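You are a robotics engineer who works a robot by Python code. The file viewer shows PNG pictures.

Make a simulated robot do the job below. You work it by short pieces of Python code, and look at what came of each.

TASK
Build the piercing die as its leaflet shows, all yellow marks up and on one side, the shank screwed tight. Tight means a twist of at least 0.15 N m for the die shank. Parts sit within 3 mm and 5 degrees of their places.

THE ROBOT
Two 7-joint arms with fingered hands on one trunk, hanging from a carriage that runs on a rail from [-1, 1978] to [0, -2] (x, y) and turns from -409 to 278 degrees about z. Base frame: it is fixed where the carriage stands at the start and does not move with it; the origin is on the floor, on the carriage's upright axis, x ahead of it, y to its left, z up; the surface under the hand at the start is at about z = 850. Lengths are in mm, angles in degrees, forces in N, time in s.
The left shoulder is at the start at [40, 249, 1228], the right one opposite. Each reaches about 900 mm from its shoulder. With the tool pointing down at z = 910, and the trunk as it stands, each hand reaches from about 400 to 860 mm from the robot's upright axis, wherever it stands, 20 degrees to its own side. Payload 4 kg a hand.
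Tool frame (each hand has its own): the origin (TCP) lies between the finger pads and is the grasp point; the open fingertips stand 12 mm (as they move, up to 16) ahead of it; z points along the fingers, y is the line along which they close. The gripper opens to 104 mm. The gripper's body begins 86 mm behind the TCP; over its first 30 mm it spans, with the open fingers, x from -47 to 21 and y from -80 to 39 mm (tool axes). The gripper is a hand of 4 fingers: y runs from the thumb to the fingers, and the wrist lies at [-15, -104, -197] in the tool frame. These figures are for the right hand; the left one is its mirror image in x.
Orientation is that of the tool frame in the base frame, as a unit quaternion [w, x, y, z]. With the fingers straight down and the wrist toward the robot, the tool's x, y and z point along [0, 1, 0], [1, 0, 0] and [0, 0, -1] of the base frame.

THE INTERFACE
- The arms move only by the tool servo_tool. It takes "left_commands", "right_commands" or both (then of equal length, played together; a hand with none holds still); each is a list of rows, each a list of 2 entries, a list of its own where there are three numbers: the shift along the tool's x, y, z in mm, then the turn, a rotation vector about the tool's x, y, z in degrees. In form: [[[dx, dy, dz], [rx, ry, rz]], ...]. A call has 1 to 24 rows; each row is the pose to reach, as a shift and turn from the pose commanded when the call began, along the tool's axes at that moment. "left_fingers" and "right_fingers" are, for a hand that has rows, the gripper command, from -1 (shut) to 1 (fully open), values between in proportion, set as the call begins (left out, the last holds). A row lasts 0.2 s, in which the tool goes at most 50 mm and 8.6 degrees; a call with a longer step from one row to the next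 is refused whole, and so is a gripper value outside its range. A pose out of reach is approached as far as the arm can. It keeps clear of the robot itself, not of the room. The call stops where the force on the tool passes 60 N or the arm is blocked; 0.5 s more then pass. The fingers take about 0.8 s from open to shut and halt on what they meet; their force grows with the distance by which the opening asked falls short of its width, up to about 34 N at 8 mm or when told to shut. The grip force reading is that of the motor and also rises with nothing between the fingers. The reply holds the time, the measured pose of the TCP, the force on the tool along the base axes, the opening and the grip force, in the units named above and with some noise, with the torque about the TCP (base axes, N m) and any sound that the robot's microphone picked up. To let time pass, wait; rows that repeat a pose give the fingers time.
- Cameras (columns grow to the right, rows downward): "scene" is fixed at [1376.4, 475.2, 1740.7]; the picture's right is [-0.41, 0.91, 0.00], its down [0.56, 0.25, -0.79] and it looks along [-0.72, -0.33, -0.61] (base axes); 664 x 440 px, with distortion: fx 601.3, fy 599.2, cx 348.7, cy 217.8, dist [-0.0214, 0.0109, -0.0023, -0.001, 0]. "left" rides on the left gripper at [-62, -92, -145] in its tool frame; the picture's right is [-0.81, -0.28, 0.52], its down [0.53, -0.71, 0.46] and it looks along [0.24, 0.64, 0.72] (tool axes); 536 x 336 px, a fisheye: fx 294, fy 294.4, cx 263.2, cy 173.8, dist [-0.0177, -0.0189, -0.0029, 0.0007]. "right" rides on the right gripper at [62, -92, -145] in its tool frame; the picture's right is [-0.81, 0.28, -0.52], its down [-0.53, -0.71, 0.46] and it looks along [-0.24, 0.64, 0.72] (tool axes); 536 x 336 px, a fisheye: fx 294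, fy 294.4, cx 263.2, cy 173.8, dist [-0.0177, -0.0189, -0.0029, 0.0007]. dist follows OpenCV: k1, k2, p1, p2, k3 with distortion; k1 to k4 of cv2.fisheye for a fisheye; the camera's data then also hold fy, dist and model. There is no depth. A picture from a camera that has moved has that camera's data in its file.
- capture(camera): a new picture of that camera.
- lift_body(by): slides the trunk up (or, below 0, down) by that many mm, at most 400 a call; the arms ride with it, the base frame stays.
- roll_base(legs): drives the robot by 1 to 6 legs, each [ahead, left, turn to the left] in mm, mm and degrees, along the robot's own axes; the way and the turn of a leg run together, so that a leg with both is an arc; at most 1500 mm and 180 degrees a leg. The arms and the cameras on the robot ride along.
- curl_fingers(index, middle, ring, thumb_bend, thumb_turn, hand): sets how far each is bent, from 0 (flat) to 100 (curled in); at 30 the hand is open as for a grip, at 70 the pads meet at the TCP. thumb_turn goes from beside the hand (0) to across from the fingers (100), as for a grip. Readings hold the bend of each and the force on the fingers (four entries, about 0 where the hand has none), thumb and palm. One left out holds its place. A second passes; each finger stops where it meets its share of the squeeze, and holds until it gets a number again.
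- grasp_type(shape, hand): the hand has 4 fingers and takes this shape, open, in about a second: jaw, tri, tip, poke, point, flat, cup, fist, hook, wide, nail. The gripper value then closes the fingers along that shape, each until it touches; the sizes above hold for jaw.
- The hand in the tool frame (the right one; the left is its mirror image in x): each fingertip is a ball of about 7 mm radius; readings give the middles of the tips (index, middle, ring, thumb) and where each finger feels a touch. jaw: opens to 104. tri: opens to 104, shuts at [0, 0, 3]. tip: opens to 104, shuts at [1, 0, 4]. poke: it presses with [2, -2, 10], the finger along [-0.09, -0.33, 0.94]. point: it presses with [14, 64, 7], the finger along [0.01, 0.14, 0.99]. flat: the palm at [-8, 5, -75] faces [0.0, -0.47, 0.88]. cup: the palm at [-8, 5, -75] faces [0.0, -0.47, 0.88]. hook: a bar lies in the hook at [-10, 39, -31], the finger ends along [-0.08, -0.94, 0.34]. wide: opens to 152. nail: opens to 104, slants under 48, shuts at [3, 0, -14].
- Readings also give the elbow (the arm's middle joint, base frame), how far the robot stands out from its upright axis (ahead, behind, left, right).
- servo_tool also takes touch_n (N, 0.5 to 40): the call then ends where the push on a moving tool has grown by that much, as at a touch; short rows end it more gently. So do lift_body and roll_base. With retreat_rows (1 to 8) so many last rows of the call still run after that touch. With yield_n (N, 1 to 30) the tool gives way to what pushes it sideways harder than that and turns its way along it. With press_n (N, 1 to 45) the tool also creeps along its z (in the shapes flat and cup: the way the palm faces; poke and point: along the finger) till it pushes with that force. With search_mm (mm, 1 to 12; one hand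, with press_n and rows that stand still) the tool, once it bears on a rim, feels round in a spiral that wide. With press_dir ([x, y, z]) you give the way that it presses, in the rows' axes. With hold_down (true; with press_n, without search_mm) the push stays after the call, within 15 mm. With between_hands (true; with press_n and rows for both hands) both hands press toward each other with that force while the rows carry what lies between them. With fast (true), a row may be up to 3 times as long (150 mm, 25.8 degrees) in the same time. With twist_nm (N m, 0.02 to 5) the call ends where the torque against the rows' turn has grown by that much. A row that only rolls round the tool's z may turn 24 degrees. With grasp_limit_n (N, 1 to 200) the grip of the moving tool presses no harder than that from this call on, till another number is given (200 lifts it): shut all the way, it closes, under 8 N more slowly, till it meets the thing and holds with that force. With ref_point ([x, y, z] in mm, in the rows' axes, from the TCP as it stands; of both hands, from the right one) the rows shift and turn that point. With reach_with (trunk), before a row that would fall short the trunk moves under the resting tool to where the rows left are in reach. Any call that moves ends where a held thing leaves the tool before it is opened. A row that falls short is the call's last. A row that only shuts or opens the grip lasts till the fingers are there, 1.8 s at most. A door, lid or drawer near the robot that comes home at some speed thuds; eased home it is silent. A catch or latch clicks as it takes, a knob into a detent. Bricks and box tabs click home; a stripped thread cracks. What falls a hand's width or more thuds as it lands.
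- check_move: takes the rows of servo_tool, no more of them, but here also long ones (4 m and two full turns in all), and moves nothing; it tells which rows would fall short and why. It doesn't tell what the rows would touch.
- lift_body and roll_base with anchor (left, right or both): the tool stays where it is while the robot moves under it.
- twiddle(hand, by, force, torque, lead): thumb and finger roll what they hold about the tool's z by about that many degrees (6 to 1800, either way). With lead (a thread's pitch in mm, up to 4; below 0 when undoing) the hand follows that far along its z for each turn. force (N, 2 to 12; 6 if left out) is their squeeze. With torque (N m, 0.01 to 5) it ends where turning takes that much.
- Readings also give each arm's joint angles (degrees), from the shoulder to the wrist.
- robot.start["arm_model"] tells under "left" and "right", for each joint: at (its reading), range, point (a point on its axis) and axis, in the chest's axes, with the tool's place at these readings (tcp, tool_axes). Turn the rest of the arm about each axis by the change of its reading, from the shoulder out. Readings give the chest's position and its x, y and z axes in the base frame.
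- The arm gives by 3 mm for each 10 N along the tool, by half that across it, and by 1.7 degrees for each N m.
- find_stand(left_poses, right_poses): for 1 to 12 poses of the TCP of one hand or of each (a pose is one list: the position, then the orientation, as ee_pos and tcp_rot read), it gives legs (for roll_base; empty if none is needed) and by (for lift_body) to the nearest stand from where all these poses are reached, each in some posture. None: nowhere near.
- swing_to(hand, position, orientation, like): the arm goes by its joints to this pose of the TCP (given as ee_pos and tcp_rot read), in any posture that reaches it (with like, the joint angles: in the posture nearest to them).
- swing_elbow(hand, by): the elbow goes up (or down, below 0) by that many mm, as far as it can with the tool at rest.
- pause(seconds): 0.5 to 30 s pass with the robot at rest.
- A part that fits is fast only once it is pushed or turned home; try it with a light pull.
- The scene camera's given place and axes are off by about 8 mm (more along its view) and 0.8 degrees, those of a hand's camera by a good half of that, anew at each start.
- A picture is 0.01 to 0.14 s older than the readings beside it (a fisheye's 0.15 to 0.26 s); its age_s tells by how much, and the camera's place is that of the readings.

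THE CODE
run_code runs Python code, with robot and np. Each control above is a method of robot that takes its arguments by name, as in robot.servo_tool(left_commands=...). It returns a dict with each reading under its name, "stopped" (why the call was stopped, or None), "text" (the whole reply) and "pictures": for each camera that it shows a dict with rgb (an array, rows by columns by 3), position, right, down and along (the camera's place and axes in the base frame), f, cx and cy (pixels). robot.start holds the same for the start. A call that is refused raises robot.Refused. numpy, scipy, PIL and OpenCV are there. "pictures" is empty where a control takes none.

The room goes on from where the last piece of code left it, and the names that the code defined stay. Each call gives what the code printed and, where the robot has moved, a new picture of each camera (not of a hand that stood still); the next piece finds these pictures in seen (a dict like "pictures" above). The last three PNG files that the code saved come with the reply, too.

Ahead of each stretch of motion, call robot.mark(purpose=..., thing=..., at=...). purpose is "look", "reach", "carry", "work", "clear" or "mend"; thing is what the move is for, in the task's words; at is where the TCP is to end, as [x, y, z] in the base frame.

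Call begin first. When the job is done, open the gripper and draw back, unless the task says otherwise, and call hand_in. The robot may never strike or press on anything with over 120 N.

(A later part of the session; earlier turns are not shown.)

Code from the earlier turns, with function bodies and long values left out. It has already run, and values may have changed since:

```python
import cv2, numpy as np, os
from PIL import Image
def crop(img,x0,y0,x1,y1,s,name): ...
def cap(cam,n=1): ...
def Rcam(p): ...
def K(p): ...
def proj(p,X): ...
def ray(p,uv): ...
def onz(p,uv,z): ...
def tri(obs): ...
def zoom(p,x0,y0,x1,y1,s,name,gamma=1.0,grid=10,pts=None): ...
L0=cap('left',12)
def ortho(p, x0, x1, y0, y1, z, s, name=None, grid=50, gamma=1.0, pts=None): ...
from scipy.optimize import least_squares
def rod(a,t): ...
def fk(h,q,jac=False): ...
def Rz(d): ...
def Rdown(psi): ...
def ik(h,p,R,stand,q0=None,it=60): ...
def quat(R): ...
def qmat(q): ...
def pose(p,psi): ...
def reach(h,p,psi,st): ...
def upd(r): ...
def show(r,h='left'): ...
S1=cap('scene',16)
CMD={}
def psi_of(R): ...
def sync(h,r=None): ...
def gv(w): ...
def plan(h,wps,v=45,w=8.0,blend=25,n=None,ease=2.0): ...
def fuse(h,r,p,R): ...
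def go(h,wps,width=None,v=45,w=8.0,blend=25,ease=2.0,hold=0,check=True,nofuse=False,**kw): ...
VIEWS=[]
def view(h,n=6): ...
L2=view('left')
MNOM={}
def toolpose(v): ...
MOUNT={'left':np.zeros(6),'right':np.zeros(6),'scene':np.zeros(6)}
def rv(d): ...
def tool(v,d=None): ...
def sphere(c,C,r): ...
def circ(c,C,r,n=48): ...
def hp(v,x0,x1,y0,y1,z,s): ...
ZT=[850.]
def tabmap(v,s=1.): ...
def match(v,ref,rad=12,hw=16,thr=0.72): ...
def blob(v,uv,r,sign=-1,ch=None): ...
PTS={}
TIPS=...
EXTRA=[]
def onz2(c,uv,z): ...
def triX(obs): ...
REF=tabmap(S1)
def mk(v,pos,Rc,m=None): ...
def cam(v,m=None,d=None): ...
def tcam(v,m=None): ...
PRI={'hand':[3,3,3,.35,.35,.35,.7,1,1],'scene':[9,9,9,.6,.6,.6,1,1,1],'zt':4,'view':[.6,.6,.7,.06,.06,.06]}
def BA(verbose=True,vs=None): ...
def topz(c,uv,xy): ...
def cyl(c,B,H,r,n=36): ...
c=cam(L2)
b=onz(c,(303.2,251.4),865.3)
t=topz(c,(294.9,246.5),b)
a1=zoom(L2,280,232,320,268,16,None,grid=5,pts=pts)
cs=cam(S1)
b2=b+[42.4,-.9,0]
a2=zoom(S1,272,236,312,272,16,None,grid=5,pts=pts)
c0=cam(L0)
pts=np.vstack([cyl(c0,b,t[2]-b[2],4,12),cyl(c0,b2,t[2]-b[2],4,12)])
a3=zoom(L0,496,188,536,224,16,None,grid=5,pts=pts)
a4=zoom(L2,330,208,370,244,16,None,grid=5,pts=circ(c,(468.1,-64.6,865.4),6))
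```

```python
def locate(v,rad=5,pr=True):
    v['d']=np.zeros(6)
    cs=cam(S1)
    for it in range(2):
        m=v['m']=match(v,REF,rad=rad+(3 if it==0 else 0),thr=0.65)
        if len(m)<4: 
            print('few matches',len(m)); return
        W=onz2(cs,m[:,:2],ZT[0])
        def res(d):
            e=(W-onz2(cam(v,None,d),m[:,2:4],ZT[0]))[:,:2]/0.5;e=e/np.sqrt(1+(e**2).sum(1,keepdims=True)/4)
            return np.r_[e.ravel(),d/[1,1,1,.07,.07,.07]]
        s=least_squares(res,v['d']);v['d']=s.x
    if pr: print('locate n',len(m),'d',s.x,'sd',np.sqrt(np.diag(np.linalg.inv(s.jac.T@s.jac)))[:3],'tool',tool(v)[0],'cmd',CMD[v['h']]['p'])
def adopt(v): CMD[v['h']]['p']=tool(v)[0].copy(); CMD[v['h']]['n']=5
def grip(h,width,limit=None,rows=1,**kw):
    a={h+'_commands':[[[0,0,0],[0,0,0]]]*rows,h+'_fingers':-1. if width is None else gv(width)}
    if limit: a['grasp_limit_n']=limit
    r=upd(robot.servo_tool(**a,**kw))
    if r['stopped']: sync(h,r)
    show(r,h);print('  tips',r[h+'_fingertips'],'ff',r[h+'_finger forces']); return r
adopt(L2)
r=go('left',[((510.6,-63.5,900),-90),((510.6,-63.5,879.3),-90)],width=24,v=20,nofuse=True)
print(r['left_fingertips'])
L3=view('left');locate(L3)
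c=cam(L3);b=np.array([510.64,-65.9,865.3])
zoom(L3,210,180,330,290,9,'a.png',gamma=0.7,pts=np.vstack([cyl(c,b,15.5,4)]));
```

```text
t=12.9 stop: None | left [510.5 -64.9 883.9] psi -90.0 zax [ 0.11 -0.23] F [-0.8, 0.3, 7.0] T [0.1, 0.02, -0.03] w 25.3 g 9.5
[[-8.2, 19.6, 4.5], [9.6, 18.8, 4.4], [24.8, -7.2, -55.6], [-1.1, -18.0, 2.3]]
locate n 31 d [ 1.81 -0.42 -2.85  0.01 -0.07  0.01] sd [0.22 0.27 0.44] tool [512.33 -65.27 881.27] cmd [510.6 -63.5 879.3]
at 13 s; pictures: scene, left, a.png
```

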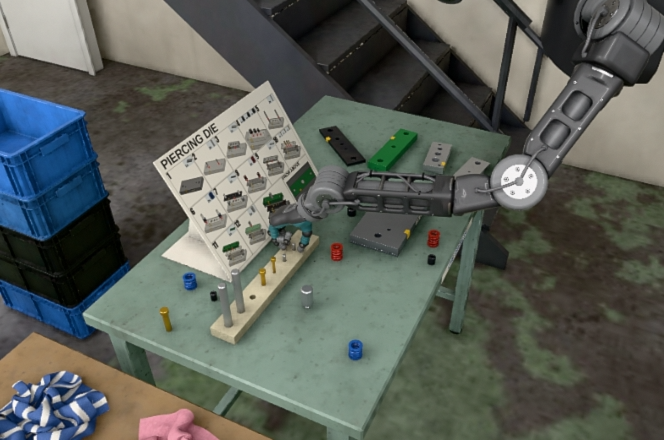

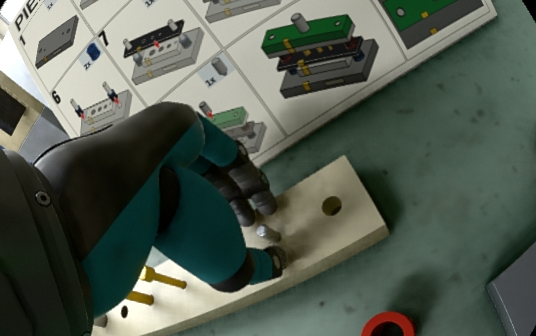

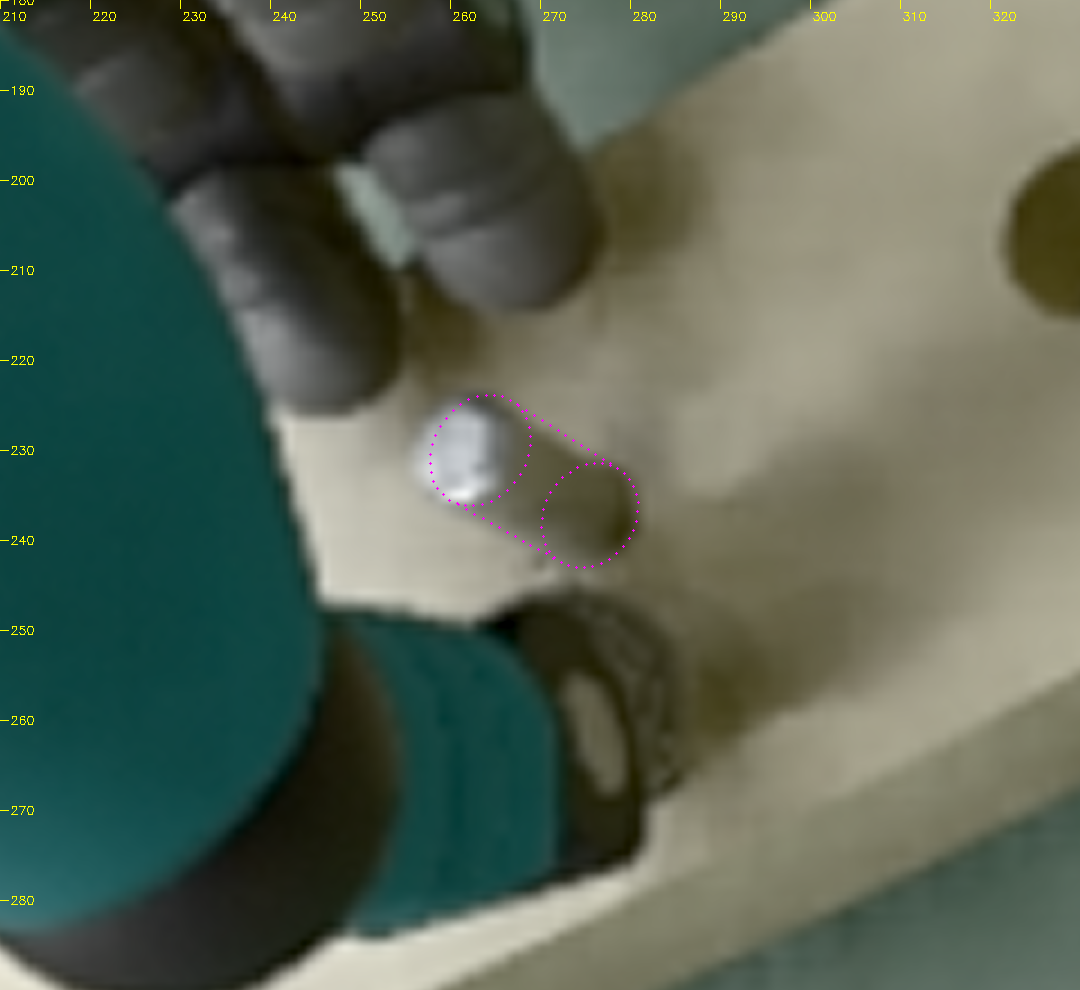

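```python
print(r['text'])
print(r['pictures']['left']['position'],L3['position'])
r2=upd(robot.pause(seconds=0.5)); print(r2['text'])
L3b=view('left');print(L3b['position']);locate(L3b)
```

```text
time: 12.9
left_ee_pos: [510.5, -64.9, 883.9]
left_tcp_rot: [0.002, 1.0, 0.0, 0.001]
left_wrist_force: [-0.8, 0.3, 7.0]
left_torque: [0.1, 0.02, -0.03]
left_gripper_width: 25.3
left_grasp_force: 9.5
left_shape: tri
left_bend: [61.0, 61.0, 95.0, 60.0, 100.0]
left_finger forces: [0.5, 0.1, 0.0, 0.1, 6.8, 0.0]
left_fingertips: [[-8.2, 19.6, 4.5], [9.6, 18.8, 4.4], [24.8, -7.2, -55.6], [-1.1, -18.0, 2.3]]
left_touch: [[-12.4, 18.5, 11.7], -, -, [-5.0, -21.1, 12.1]]
left_joint angles: [31.6, 27.2, -31.8, 65.1, 46.8, -47.8, -15.5]
left_elbow: [439.0, 376.0, 1139.4]
right_ee_pos: [-51.7, -231.1, 1293.2]
right_tcp_rot: [0.0, 0.976, 0.217, 0.0]
right_wrist_force: [0.6, -0.3, 0.6]
right_torque: [-0.03, 0.05, -0.04]
right_gripper_width: 103.7
right_grasp_force: 0.0
right_shape: jaw
right_bend: [30.0, 30.0, 30.0, 30.0, 97.0]
right_finger forces: [0.0, 0.1, 0.0, 0.0, 0.1, 0.1]
right_fingertips: [[6.1, 58.1, 3.3], [-11.2, 60.1, 4.2], [-27.6, 59.0, 0.1], [-0.2, -58.9, 1.7]]
right_joint angles: [49.9, 44.9, -17.7, 109.6, 48.1, -103.6, 26.8]
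right_elbow: [-323.6, -3.5, 1246.5]
left joints allow a turn about the tool's z of: [50.0, -110.0]
trunk travel left (down, up): [-500.0, 263.0]
robot x, y, heading: [0.7, 412.6, -65.2]
stands out: [709.0, 94.0, 459.0, 552.0]
chest position: [-0.1, 412.8, 1378.9]
chest axes: [[0.4224, -0.9064, 0.0004], [0.9064, 0.4224, 0.0001], [-0.0003, 0.0003, 1.0]]
Traceback (most recent call last):
  File "code18", line 3, in <module>
    print(r['pictures']['left']['position'],L3['position'])
          ~~~~~~~~~~~~~^^^^^^^^
KeyError: 'left'
at 13 s; pictures: none, as the robot has not moved
```

```python
def dbg(v):
    R=qmat(v['r'][v['h']+'_tcp_rot']); pc=v['position']-R@MNOM[v['h']]['t']
    pf,Rf,_=fk(v['h'],v['r'][v['h']+'_joint angles']); B=np.array(v['r']['chest axes']).T
    print(v['h'],'ee',v['r'][v['h']+'_ee_pos'],'cam',pc,'fk',B@pf+v['r']['chest position'],'BA',tool(v)[0])
dbg(L2);dbg(L3)
PTS['rackA'].append((L3,blob(L3,(331.5,206),13)))
PTS['rackB'].append((L3,blob(L3,proj(cam(L3),(679.8,-69.3,865)),8)))
def ex_touch(M,zt,C,cs):
    ob=[(C[id(v)] if v['model']=='fisheye' else cs,u) for v,u in PTS['rackA']];X=triX(ob)
    c=C[id(L3)];R=(MNOM['left']['M']@rv(M['left'][3:6]).T).T@np.array([c['right'],c['down'],c['along']]);p=c['position']-R.T@(MNOM['left']['t']+M['left'][:3])
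    return (p[2]-11.9-X[2])/0.3
EXTRA.append(ex_touch)
PRI['view']=[1,1,1.5,.06,.06,.06];PRI['hand']=[4,4,4,.35,.35,.35,.3,.3,.3];PRI['scene']=[12,12,12,.6,.6,.6,.3,.3,.3]
BA()
for v in VIEWS: dbg(v)
```

```text
left ee [511.8, -62.7, 927.6] cam [511.82 -62.7  926.27] fk [513.05 -62.98 927.94] BA [512.33 -62.68 929.06]
left ee [510.5, -64.9, 883.9] cam [510.69 -64.48 884.19] fk [511.16 -65.05 884.3 ] BA [512.33 -65.27 881.27]
rackA [466.81 -62.75 871.33] [0.18 0.23 0.16 0.11]
rackB [676.58 -67.5  871.3 ] [0.08 0.17 0.18 0.06 0.06 0.15]
pilB [216.19  87.86 874.28] [0.12 0.09]
dowB [246.97  82.92 874.16] [0.1  0.07]
tip [0.9  0.37]
tip [0.31 0.47]
[(225, 0.15), (33, 0.23), (96, 0.21), (35, 0.3), (37, 0.22), (31, 0.21)]
cost 129.7948353793955
left [-0.46  1.97 -2.52  0.32 -0.41  0.21  0.06 -0.1   0.07] [0.62 0.71 0.6  0.09 0.07 0.16 0.12 0.27 0.25]
right [ 0.99 -4.41 -0.66  0.41 -0.15 -0.2  -0.06  0.03 -0.08] [1.64 1.97 2.04 0.18 0.12 0.17 0.21 0.29 0.29]
scene [ 8.07 -0.74 16.25  0.47  0.    0.64  0.03 -0.01  0.02] [3.65 3.12 2.98 0.04 0.04 0.16 0.23 0.3  0.3 ]
zt 849.767346892655 1.0215427667294783
[[ 0.32  0.33 -2.25  0.04  0.02  0.01]
 [-0.22  0.29 -0.3  -0.01 -0.    0.02]
 [-0.27 -0.24 -2.   -0.01  0.   -0.03]
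 [-0.23 -0.04  0.4   0.01 -0.   -0.02]
 [-0.3   0.18  4.74 -0.01  0.03 -0.  ]
 [ 0.65 -0.52 -0.8   0.    0.01  0.02]]
left ee [567.8, 218.8, 1178.3] cam [ 568.02  218.23 1180.14] fk [ 567.77  219.74 1179.11] BA [ 568.23  218.81 1176.96]
right ee [561.5, -318.4, 1143.1] cam [ 562.89 -318.47 1142.5 ] fk [ 561.71 -317.64 1144.16] BA [ 561.96 -318.15 1142.49]
left ee [437.4, -8.9, 1329.7] cam [ 438.17   -8.8  1328.2 ] fk [ 437.08   -9.31 1329.59] BA [ 437.5    -9.13 1326.96]
right ee [-51.9, -230.7, 1293.1] cam [ -51.15 -230.34 1292.1 ] fk [ -52.82 -230.71 1293.68] BA [ -51.75 -230.58 1293.01]
left ee [511.8, -62.7, 927.6] cam [511.82 -62.7  926.27] fk [513.05 -62.98 927.94] BA [511.57 -62.49 931.68]
left ee [510.5, -64.9, 883.9] cam [510.69 -64.48 884.19] fk [511.16 -65.05 884.3 ] BA [511.17 -65.37 883.32]
at 13 s; pictures: none, as the robot has not moved
```

```python
print([v['age_s'] for v in VIEWS])
L2['sig']=np.array([2,2,6,.15,.15,.15])
PRI['view']=[.6,.6,.7,.06,.06,.06]
import inspect
def BA(verbose=True,vs=None):
    vs=vs or [v for v in VIEWS if len(v.get('m',[]))>=4 or any(o is v for ob in PTS.values() for o,_ in ob)]
    x0=np.r_[MOUNT['left'],MOUNT['right'],MOUNT['scene'],ZT[0]-850,np.concatenate([v.get('d',np.zeros(6)) for v in vs])]
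    SG=np.array([v.get('sig',PRI['view']) for v in vs])
    def res(x,parts=False):
        M={'left':x[0:9],'right':x[9:18],'scene':x[18:27]};zt=850+x[27]
        cs=cam(S1,M['scene']);C={id(v):cam(v,M[v['h']],x[28+6*k:34+6*k]) for k,v in enumerate(vs)}
        out=[M['left']/PRI['hand'],M['right']/PRI['hand'],M['scene']/PRI['scene'],[x[27]/PRI['zt']],(x[28:].reshape(-1,6)/SG).ravel()]
        pp=[]
        for v in vs:
            m=v.get('m',[])
            if len(m)<4: continue
            e=(onz2(cs,m[:,:2],zt)-onz2(C[id(v)],m[:,2:4],zt))[:,:2];pp.append((len(m),float(np.round(np.median(np.abs(e)),2))))
            e=e/0.6; e=e/np.sqrt(1+(e**2).sum(1,keepdims=True)/4)
            out.append(e.ravel())
        for k,o in PTS.items():
            ob=[(C[id(v)] if v['model']=='fisheye' else cs,u) for v,u in o];X=triX(ob)
            e=np.array([proj(c,X)-u for c,u in ob]);out.append(e.ravel()/0.25)
            if parts: print(k,X,np.round(np.linalg.norm(e,axis=1),2))
        for v,Cc,u in TIPS:
            e=proj(tcam(v,M[v['h']]),Cc)-u;out.append(e/1.5)
            if parts: print('tip',e)
        for f in EXTRA: out.append(np.atleast_1d(f(M,zt,C,cs)))
        if parts: print(pp)
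        return np.concatenate(out)
    s=least_squares(res,x0,method='lm' ,x_scale=1.,max_nfev=6*len(x0),ftol=1e-5)
    x=s.x;MOUNT['left']=x[:9];MOUNT['right']=x[9:18];MOUNT['scene']=x[18:27];ZT[0]=850+x[27]
    for k,v in enumerate(vs): v['d']=x[28+6*k:34+6*k]
    sd=np.sqrt(np.diag(np.linalg.inv(s.jac.T@s.jac)))
    if verbose:
        res(x,True);print('cost',s.cost)
        print('left',x[:9],sd[:9]);print('right',x[9:18],sd[9:18]);print('scene',x[18:27],sd[18:27]);print('zt',ZT[0],sd[27]);print(x[28:].reshape(-1,6))
BA();REF=tabmap(S1)
zr=triX([(cam(v),u) for v,u in PTS['rackA']])[2]
b=onz(cam(L2),(303.2,251.4),zr);t=topz(cam(L2),(294.9,246.5),b);print('dowel',b,t,'tool',tool(L3)[0])
D1=b
```

```text
[0.208, 0.179, 0.193, 0.197, 0.191, 0.204]
rackA [466.77 -62.56 872.93] [0.18 0.24 0.13 0.12]
rackB [676.41 -67.41 872.84] [0.1  0.17 0.19 0.04 0.05 0.16]
pilB [216.38  88.05 875.91] [0.12 0.09]
dowB [247.15  83.1  875.79] [0.1  0.07]
tip [1.04 0.33]
tip [0.41 0.45]
[(225, 0.15), (33, 0.23), (96, 0.21), (35, 0.29), (37, 0.22), (31, 0.19)]
cost 125.04852060869896
left [-0.26  2.15 -2.38  0.34 -0.41  0.23  0.08 -0.11  0.07] [0.53 0.63 0.52 0.08 0.07 0.15 0.12 0.27 0.25]
right [ 1.38 -4.56 -1.84  0.41 -0.16 -0.18 -0.08  0.02 -0.08] [1.38 1.85 1.76 0.18 0.12 0.15 0.21 0.29 0.29]
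scene [ 7.76 -1.11 17.55  0.47 -0.    0.62  0.04 -0.    0.02] [2.99 2.8  2.43 0.04 0.04 0.14 0.21 0.3  0.3 ]
zt 851.3911885634457 0.7261790498395381
[[ 0.17  0.15 -0.6   0.03  0.02  0.01]
 [-0.09  0.15 -0.13 -0.01  0.    0.02]
 [-0.36 -0.07 -0.46 -0.01  0.02 -0.03]
 [-0.12 -0.04  0.19  0.01 -0.   -0.02]
 [-0.44  0.51  6.45 -0.03  0.07 -0.02]
 [ 0.42 -0.24  0.82 -0.    0.02  0.02]]
dowel [508.97 -63.9  872.93] [508.99 -63.89 888.35] tool [510.94 -65.09 884.94]
at 13 s; pictures: none, as the robot has not moved
```

```python
CMD['left']['p']=np.array([510.9,-65.1,882.8]);CMD['left']['R']=Rdown(-90)
r=go('left',[((509.0,-61.6,886.5),-90)],v=4,nofuse=True)
r=grip('left',None,limit=10); print(r['left_touch'])
L4=view('left');locate(L4)
c=cam(L4)
zoom(L4,210,180,330,290,9,'a.png',gamma=0.7,pts=np.vstack([cyl(c,D1,15.5,4)]));
```

```text
t=13.8 stop: stopped in row 3 (left hand): the held thing left the tool; the commanded pose is now the measured one | left [510.9 -66.1 885.1] psi -90.0 zax [ 0.23 -0.23] F [0.1, -0.4, 3.8] T [0.01, 0.01, -0.04] w 23.1 g 0.0
t=15.1 stop: None | left [511.8 -64.9 885.4] psi -90.0 zax [ 0.23 -0.11] F [-0.4, 1.0, 3.9] T [0.07, 0.02, 0.01] w 0.0 g 6.0
  tips [[-9.0, 4.9, 5.5], [9.5, 4.5, 4.2], [24.8, -7.2, -55.6], [0.7, -11.8, 3.1]] ff [1.3, 0.0, 0.0, 0.0, 4.9, 0.1]
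[[-5.8, 0.7, 5.7], None, None, [-1.7, -13.9, 9.6]]
locate n 27 d [-0.31  0.12  0.61  0.   -0.   -0.01] sd [0.25 0.28 0.46] tool [511.87 -65.11 885.78] cmd [510.9 -66.1 885.1]
at 15 s; pictures: scene, left, a.png
```

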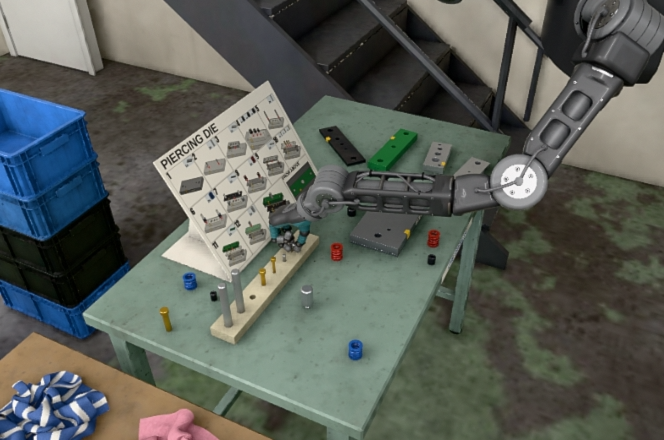

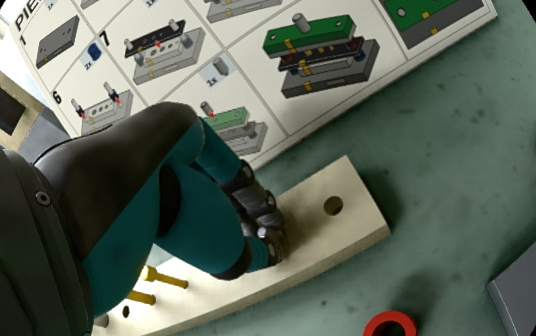

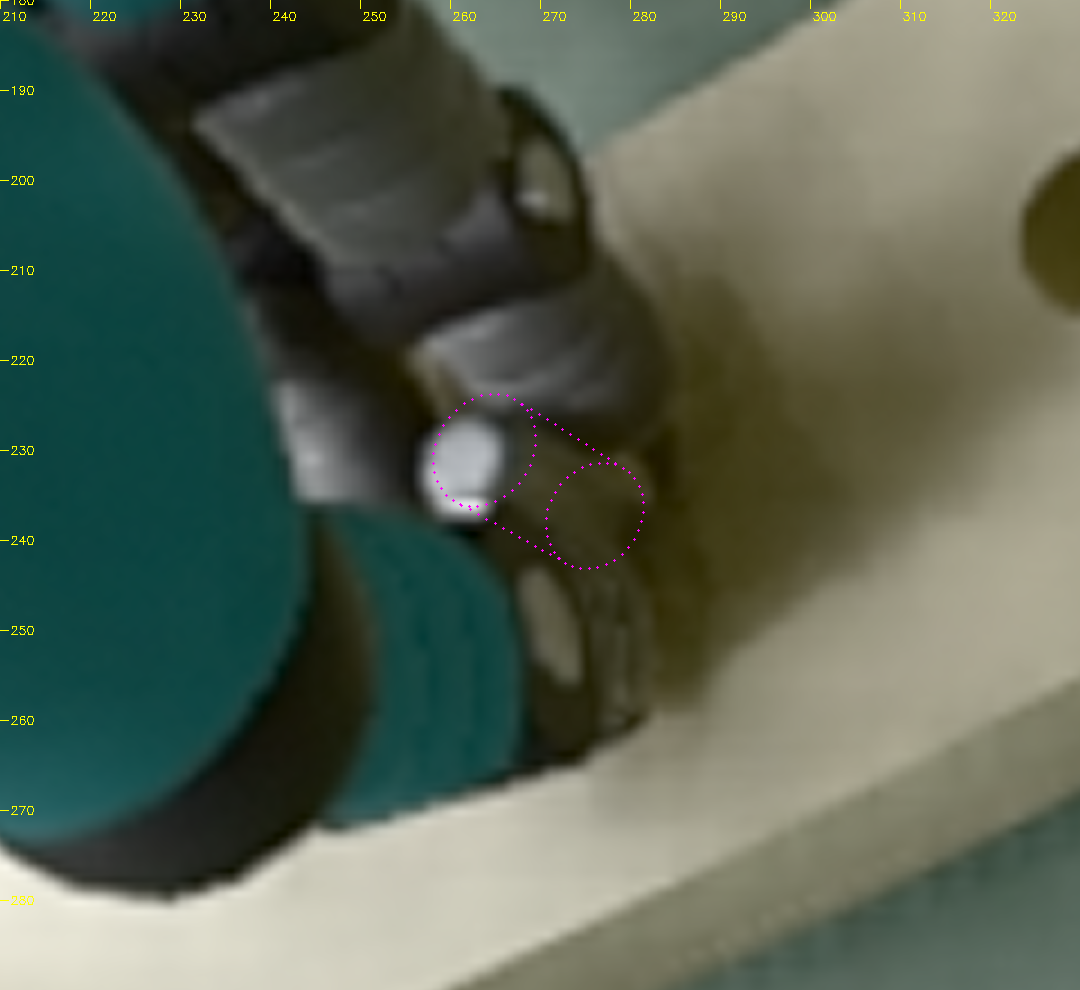

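```python
robot.mark(purpose='mend',thing='first dowel',at=[509.8,-63.9,887.5])
adopt(L4);CMD['left']['p'][2]-=1.0;CMD['left']['R']=qmat(r['left_tcp_rot'])
r=grip('left',30)
r=go('left',[((510,-63.9,905),-90)],v=12,nofuse=True)
if not r['stopped']:
    r=upd(robot.grasp_type(shape='tip',hand='left')); show(r); print(r['left_fingertips'],r['left_bend'])
    L5=view('left');locate(L5);dbg(L5)
    zoom(L5,150,100,400,336,4,'a.png',gamma=0.7,pts=np.vstack([cyl(cam(L5),D1,15.5,4)]+[sphere(tcam(L5),C,7) for C in r['left_fingertips']]))
```

```text
t=17.1 stop: None | left [511.5 -64.5 885.4] psi -90.0 zax [ 0.23 -0.11] F [0.2, -0.7, 0.1] T [-0.01, 0.03, -0.01] w 29.7 g 0.1
  tips [[-7.7, 22.2, 3.9], [8.8, 22.4, 4.5], [24.8, -7.2, -55.6], [0.7, -23.0, 2.2]] ff [0.1, 0.1, 0.1, 0.0, 0.0, 0.0]
t=18.3 stop: None | left [508.8 -63.3 902.8] psi -90.1 zax [ 0.23 -0.  ] F [0.3, -0.1, 0.1] T [-0.02, 0.01, 0.03] w 29.6 g 0.2
t=19.2 stop: None | left [508.7 -63.5 902.8] psi -90.1 zax [ 0.23 -0.11] F [0.3, -0.5, 0.4] T [-0.01, 0.02, -0.04] w 97.6 g 0.1
[[-1.4, 57.1, 3.2], [8.7, -2.9, -44.2], [24.8, -7.2, -55.6], [-0.2, -58.1, 2.2]] [31.0, 91.0, 95.0, 30.0, 98.0]
locate n 31 d [-0.04  0.21  0.67  0.   -0.    0.01] sd [0.24 0.28 0.48] tool [509.15 -63.57 903.53] cmd [510.  -63.9 905. ]
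left ee [508.7, -63.5, 902.8] cam [509.79 -64.01 902.93] fk [508.83 -63.28 902.84] BA [509.15 -63.57 903.53]
at 19 s; pictures: scene, left, a.png
```

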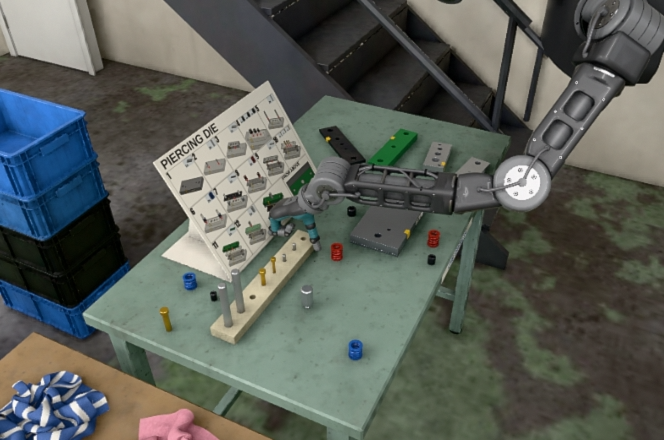

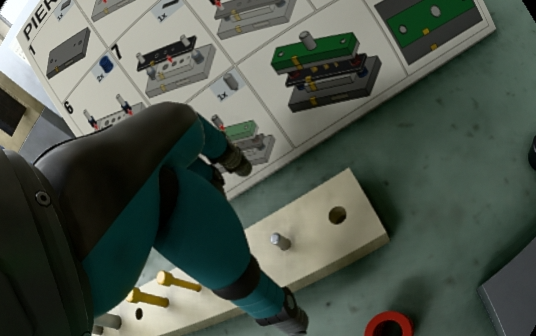

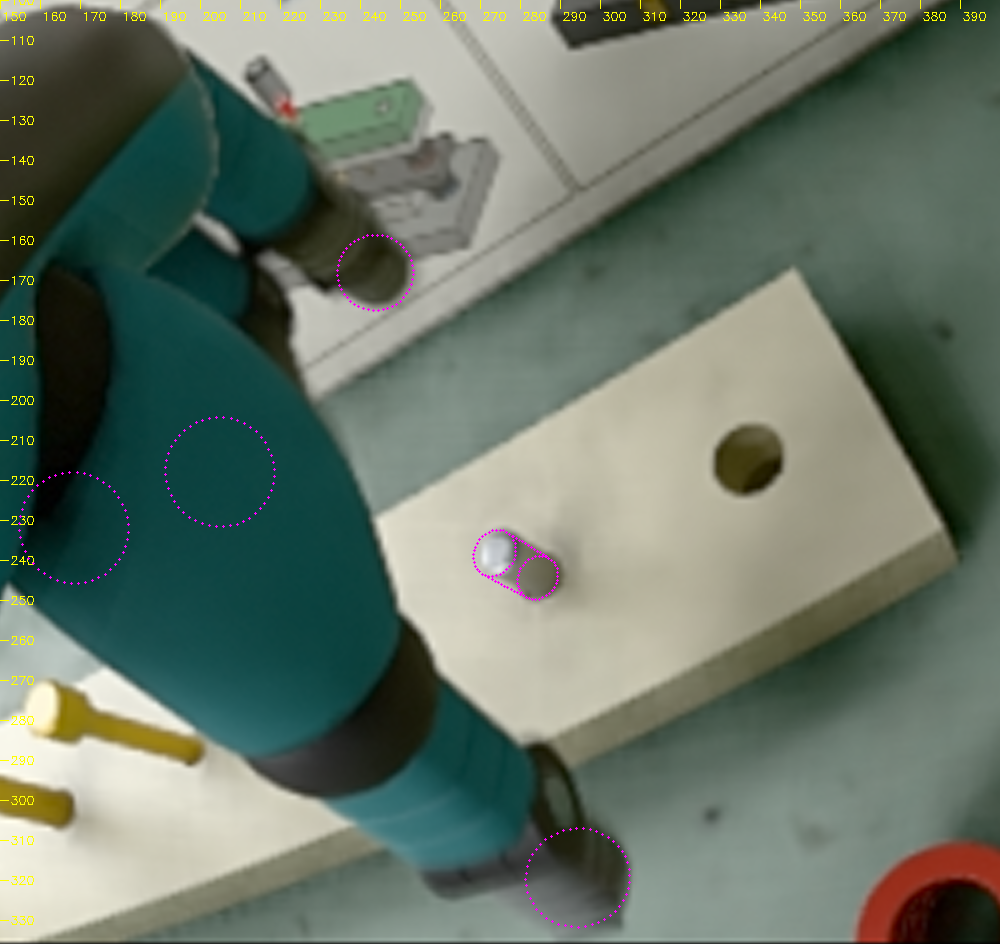

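```python
robot.mark(purpose='reach',thing='first dowel',at=[509.6,-63.9,887.5])
adopt(L5)
r=go('left',[((509.6,-63.9,887.5),-90)],width=22,v=8,nofuse=True,hold=1)
print(r['left_fingertips'],r.get('left_touch'))
L6=view('left');locate(L6);dbg(L6)
zoom(L6,210,180,330,290,9,'a.png',gamma=0.7,pts=np.vstack([cyl(cam(L6),D1,15.5,4)]+[sphere(tcam(L6),C,7) for C in r['left_fingertips']]));
```

```text
t=21.2 stop: None | left [508.4 -63.9 886.1] psi -90.1 zax [ 0.23 -0.11] F [-0.4, -0.4, -0.2] T [0.05, 0.0, -0.01] w 27.3 g 10.4
[[-1.1, 14.4, 2.7], [9.3, -4.2, -47.8], [24.9, -7.5, -56.2], [-0.3, -22.1, 3.1]] None
locate n 30 d [ 0.17  0.28  0.75  0.    0.01 -0.02] sd [0.24 0.27 0.46] tool [509.85 -63.41 887.62] cmd [509.6 -63.9 887.5]
left ee [508.4, -63.9, 886.1] cam [511.19 -63.31 887.63] fk [509.79 -63.36 887.22] BA [509.85 -63.41 887.62]
at 21 s; pictures: scene, left, a.png
```

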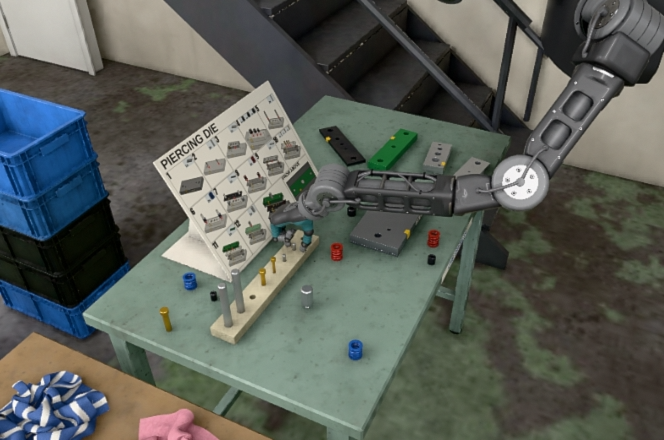

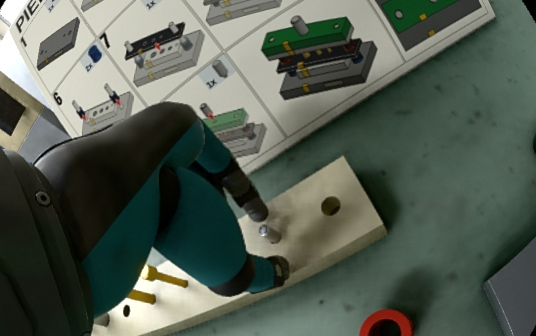

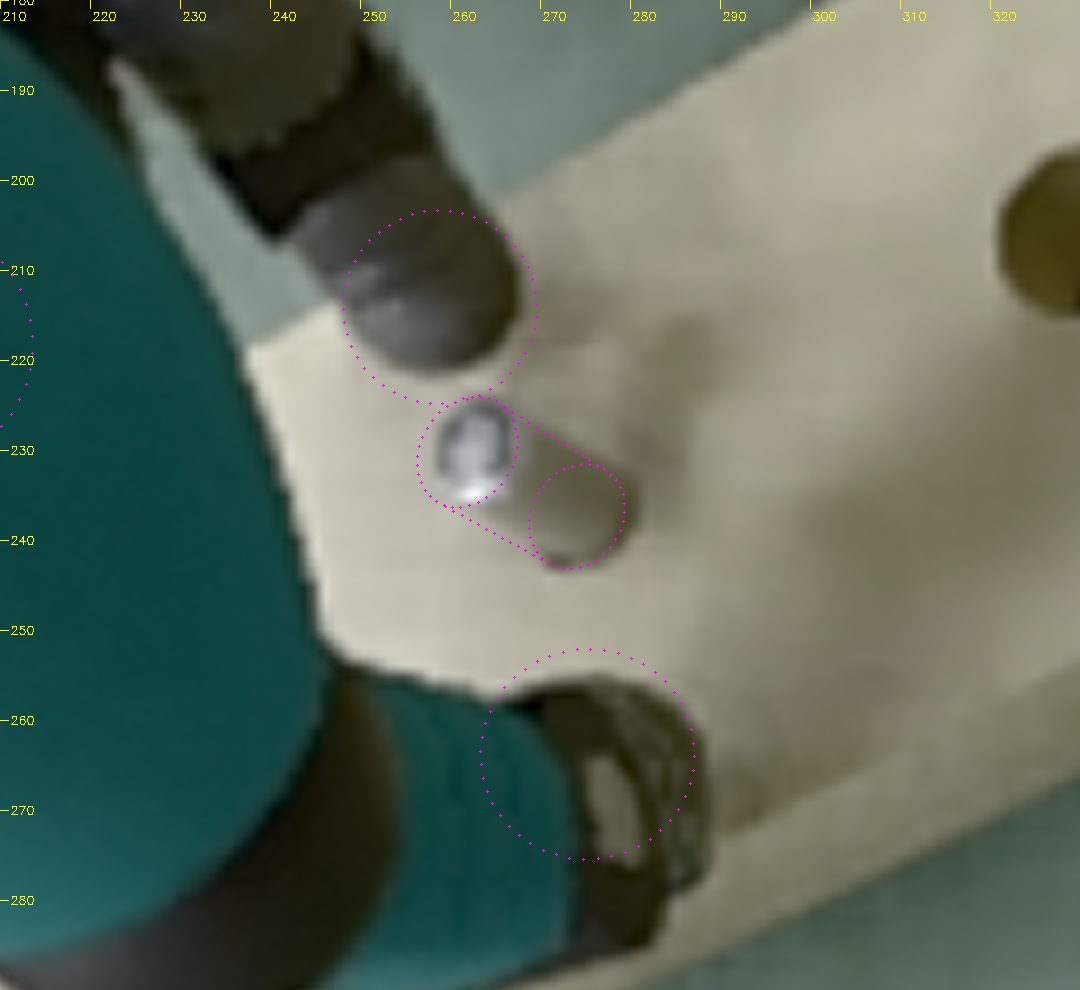

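```python
r=grip('left',None,limit=10); print(r.get('left_touch'))
L7=view('left');locate(L7);dbg(L7)
zoom(L7,210,180,330,290,9,'a.png',gamma=0.7,pts=np.vstack([cyl(cam(L7),D1,15.5,4)]));
```

```text
t=22.9 stop: None | left [509.7 -64.  885.4] psi -90.1 zax [ 0.23 -0.11] F [0.3, -1.5, 0.2] T [0.0, 0.03, 0.0] w 4.8 g 4.5
  tips [[-0.8, 7.3, 3.7], [9.3, -3.6, -53.1], [24.8, -6.7, -61.1], [-0.1, -10.6, 2.9]] ff [7.1, 0.1, 0.1, 0.1, 6.2, 0.0]
[[-2.2, 3.3, 4.1], None, None, [-1.9, -6.0, 2.9]]
locate n 28 d [ 0.41  0.06  1.24 -0.    0.01 -0.  ] sd [0.24 0.28 0.46] tool [510.14 -64.21 886.97] cmd [509.6 -63.9 887.5]
left ee [509.7, -64.0, 885.4] cam [509.89 -64.41 886.03] fk [510.16 -63.95 886.75] BA [510.14 -64.21 886.97]
at 23 s; pictures: scene, left, a.png
```

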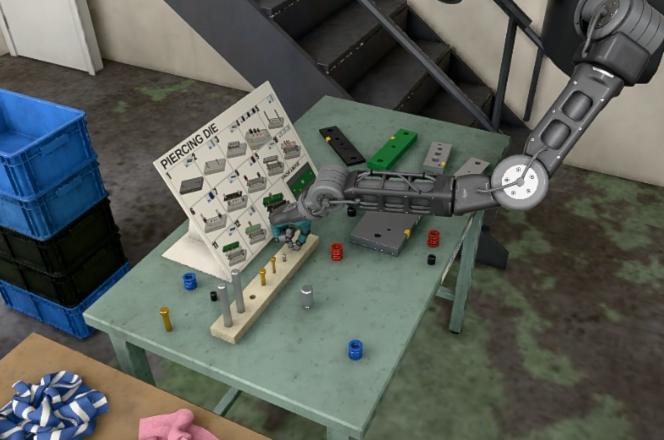

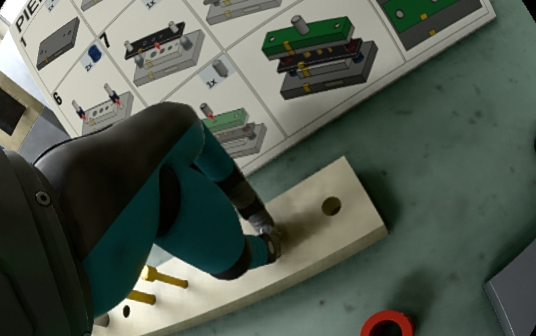

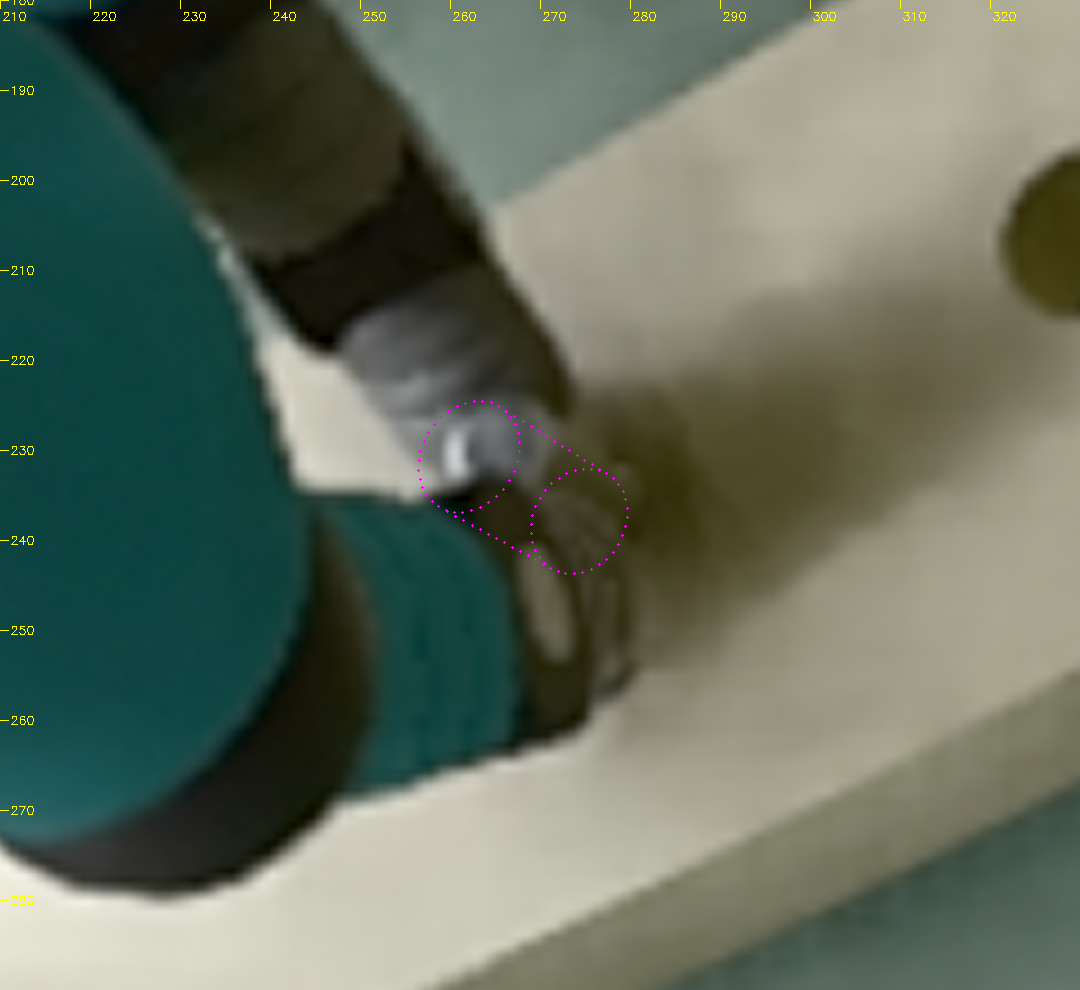

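```python
cs=cam(S1);ZS=875.9
HOLE={}
for k,g,rr in (('pilA',(384,96),4.5),('dowA',(353.5,111.5),2.5),('dowB',(246,92.5),2.5),('pilB',(216,98),4)):
    u=blob(S1,proj(S1,g+(870,)),rr);HOLE[k]=onz(cs,u,ZS);print(k,u,HOLE[k])
robot.mark(purpose='carry',thing='first dowel',at=[354,102,890])
r=go('left',[((509.6,-63.9,912),-90)],v=10,ease=1.5,nofuse=True)
if not r['stopped']:
    print(r['left_fingertips'],r.get('left_touch'))
    h=HOLE['dowA']
    r=go('left',[((500,-55,940),-90),((h[0]+15,h[1]-12,940),-90),((h[0]+2,h[1]-1.3,922),-90)],v=35,hold=2,nofuse=True)
    print(r['left_fingertips'],r.get('left_touch'),r['left_finger forces'])
    L8=view('left');locate(L8);dbg(L8)
    zoom(L8,230,190,350,300,9,'a.png',gamma=0.7,pts=circ(cam(L8),h,4.5))
```

```text
pilA [377.16 235.25] [386.48  87.7  875.9 ]
dowA [388.46 229.43] [355.42 103.17 875.9 ]
dowB [397.3  202.45] [247.42  82.95 875.9 ]
pilB [403.6  196.37] [216.56  87.79 875.9 ]
t=24.1 stop: None | left [509.6 -61.9 910.1] psi -90.1 zax [ 0.23 -0.11] F [-0.6, 1.1, 0.1] T [0.01, -0.02, -0.01] w 4.3 g 4.6
[[-0.8, 7.3, 3.7], [9.1, -2.0, -56.2], [25.2, -4.4, -64.0], [0.6, -10.8, 2.7]] [[-2.6, 2.1, 4.7], None, None, [-2.4, -7.0, 3.4]]
t=26.6 stop: None | left [357.3 104.6 920. ] psi -90.1 zax [ 0.23 -0.11] F [0.8, -0.1, -0.8] T [0.03, 0.04, -0.01] w 3.5 g 4.7
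[[-1.9, 7.6, 3.2], [9.3, -3.0, -56.9], [25.2, -4.4, -64.0], [0.6, -10.8, 2.7]] [[-1.8, 2.6, 4.4], None, None, [-1.7, -4.8, 3.4]] [3.4, 0.0, 0.0, 0.0, 3.5, 0.1]
locate n 75 d [ 0.3   0.09  1.93 -0.02 -0.    0.01] sd [0.18 0.16 0.15] tool [357.91 103.87 922.39] cmd [357.42 101.87 922.  ]
left ee [357.3, 104.6, 920.0] cam [358.09 103.19 920.83] fk [356.64 103.64 921.89] BA [357.91 103.87 922.39]
at 27 s; pictures: scene, left, a.png
```

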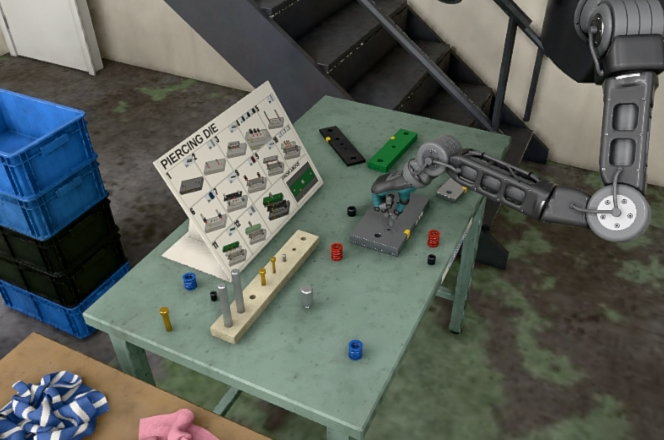

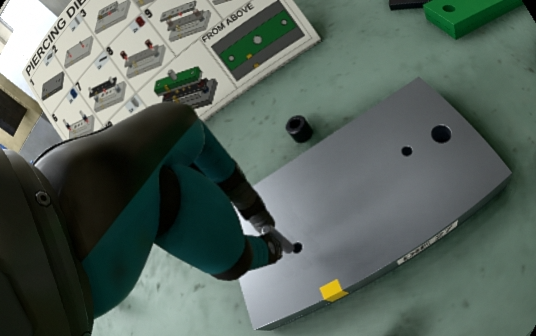

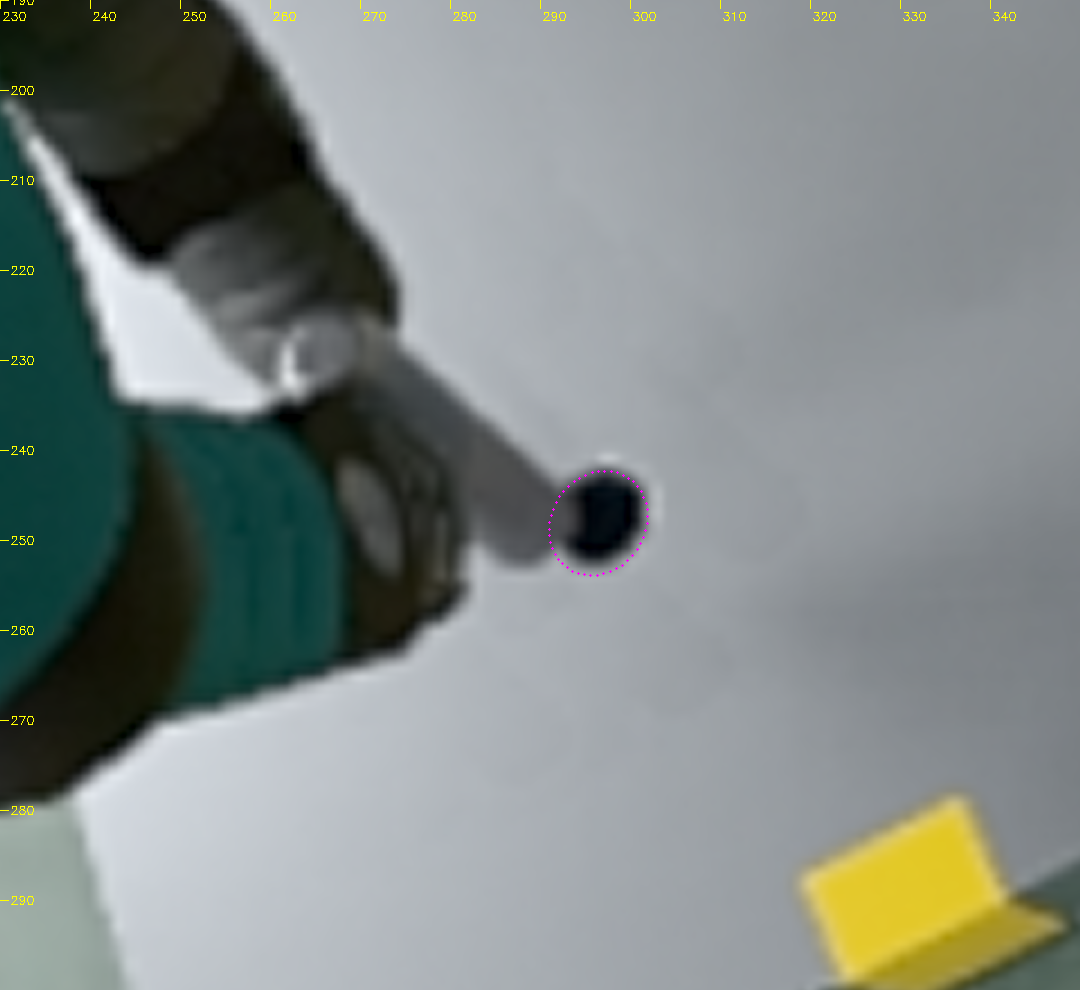

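```python
S2=cap('scene',10);S2.pop('all')
PTS['pilB'].append((L8,blob(L8,(441,133),14)))
PTS['dowB'].append((L8,blob(L8,(406.5,151),8)))
BA(); REF=tabmap(S1)
c=cam(L8);cs=cam(S2)
ZS=triX([(cam(v),u) for v,u in PTS['dowB']])[2]
print('hole',onz(c,(296.4,247.2),ZS),onz(cs,(388.46,229.43),ZS))
a1=zoom(L8,255,215,310,265,12,None,grid=5,gamma=.8)
a2=zoom(S2,372,192,405,236,600/44,None,grid=5,gamma=.7)
a3=zoom(L8,390,110,460,170,10,None,grid=5,gamma=.8)
Image.fromarray(np.hstack([a1,a2[:600]])).save('a.png');Image.fromarray(a3).save('b.png')
```

```text
rackA [466.74 -62.77 872.11] [0.17 0.22 0.14 0.11]
rackB [676.66 -67.64 872.09] [0.07 0.17 0.17 0.04 0.09 0.14]
pilB [215.91  88.14 874.85] [0.15 0.08 0.02]
dowB [246.85  83.11 875.02] [0.09 0.09 0.01]
tip [1.2  0.39]
tip [0.61 0.49]
[(225, 0.15), (33, 0.22), (96, 0.21), (35, 0.29), (37, 0.23), (31, 0.2), (27, 0.19), (31, 0.22), (30, 0.23), (28, 0.17), (75, 0.24)]
cost 185.22207163454334
left [-0.31  1.94 -2.78  0.33 -0.4   0.24  0.12 -0.16  0.03] [0.46 0.52 0.45 0.07 0.06 0.12 0.1  0.25 0.24]
right [ 0.86 -4.63 -1.72  0.42 -0.16 -0.17 -0.07  0.01 -0.08] [1.29 1.77 1.72 0.17 0.12 0.13 0.21 0.29 0.29]
scene [ 9.66 -0.34 18.52  0.47 -0.    0.62  0.11  0.    0.03] [2.55 2.26 2.18 0.03 0.04 0.11 0.2  0.3  0.3 ]
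zt 850.4715627472307 0.4788264309369798
[[ 0.22  0.21 -0.95  0.03  0.02  0.01]
 [-0.11  0.21 -0.12 -0.01  0.    0.02]
 [-0.55 -0.15 -0.61 -0.02  0.03 -0.03]
 [-0.17 -0.08  0.17  0.01  0.   -0.02]
 [-0.5   0.32  5.67 -0.03  0.07 -0.02]
 [ 0.38 -0.42  0.01  0.    0.01  0.02]
 [-0.24  0.03 -0.03  0.   -0.01 -0.01]
 [-0.03  0.07 -0.    0.   -0.01  0.01]
 [ 0.16  0.14  0.01  0.   -0.   -0.01]
 [ 0.34 -0.12  0.38 -0.   -0.    0.  ]
 [ 0.01  0.09  0.99 -0.02  0.01  0.01]]
hole [354.93 102.56 875.02] [355.19 103.2  875.02]
at 27 s; pictures: a.png, b.png
```

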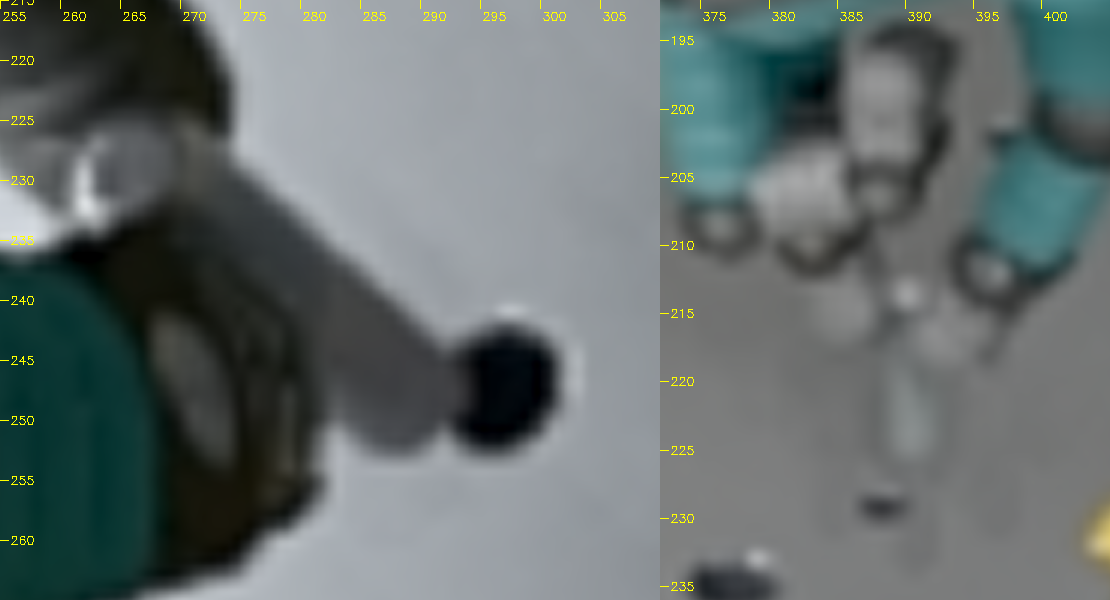

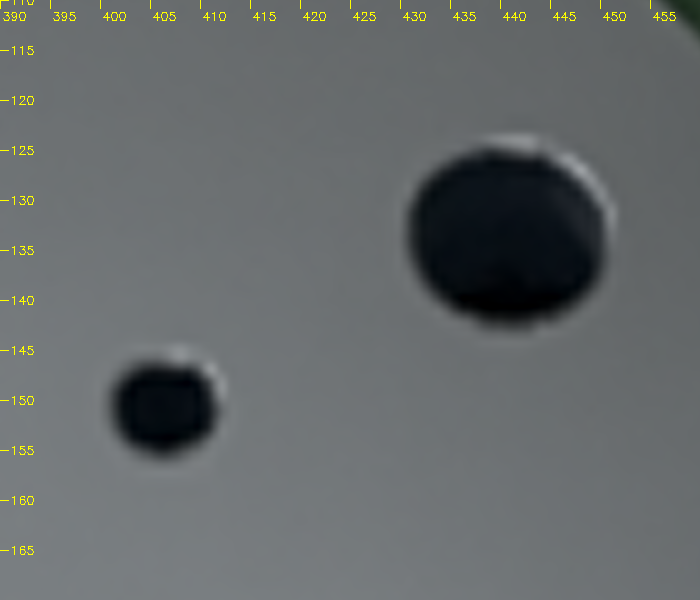

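```python
B,e=tri([(c,(288.5,247.7)),(cs,(390.4,224.6))]);T_,e2=tri([(c,(265.3,229.5)),(cs,(390.1,213.8))])
p,R=tool(L8)
print(B,e,T_,e2,'len',np.linalg.norm(B-T_),'tool',R.T@(B-p),R.T@(T_-p))
print('tilt',np.degrees((B-T_)[:2]/np.linalg.norm(B-T_)))
def edgefit_circle(v,c,C,r,sign=1,rng=2.0,mask=None,free_r=True,ch=None,n=48):
    """circle in a horizontal plane; sign=+1: brighter outside"""
    from scipy.ndimage import map_coordinates
    g=v['rgbf'].mean(2) if ch is None else ch
    g=(g/255)**2.2
    C=np.array(C,float)
    for it in range(4):
        t=np.linspace(0,2*np.pi,n,endpoint=False);D=np.c_[np.cos(t),np.sin(t),0*t]
        s=np.linspace(-rng,rng,41);P=C+(r+s[None,:,None])*D[:,None,:];uv=proj(c,P)
        I=map_coordinates(g,[uv[...,1],uv[...,0]],order=3);G=sign*np.gradient(I,axis=1)
        k=G.argmax(1);ok=(k>0)&(k<40)
        if mask is not None: ok&=mask(np.degrees(t))
        gm=G.max(1);ok&=gm>0.25*np.median(gm[ok])
        e=s[k];A=np.c_[D[:,:2],np.ones(n)] if free_r else D[:,:2];w=ok*1.
        for j in range(5):
            x=np.linalg.lstsq(A*w[:,None],e*w,rcond=None)[0];rs=e-A@x;w=ok/np.sqrt(1+(rs/0.2)**2)
        C[:2]+=x[:2]
        if free_r: r+=x[2]
    return C,r,float(np.std(rs[ok]))
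for nm,X,r0 in (('pilB',(216,88,ZS-.4),8),('dowB',(247,83,ZS-.4),4.2)):
    print(nm,edgefit_circle(L8,c,X,r0))
print('dowA',edgefit_circle(L8,c,(355,103,ZS-.4),4.2,rng=1.2))
zoom(L8,255,215,310,265,18,'a.png',grid=5,gamma=.8,pts=cyl(c,B,T_,4));
```

```text
[355.43 107.4  891.02] [0.14, 0.04] [354.74 104.29 921.61] [0.7, 0.19] len 30.749039172814253 tool [-2.25 -3.67 30.4 ] [-2.89 -0.43 -0.17]
tilt [1.29 5.79]
pilB (array([215.68,  87.89, 874.62]), np.float64(8.451952488140911), 0.17006658807629424)
dowB (array([246.7 ,  82.84, 874.62]), np.float64(4.5559505872300345), 0.20157125388976993)
dowA (array([355.05, 102.57, 874.62]), np.float64(4.595534429910773), 0.13644577388124204)
at 27 s; pictures: a.png
```

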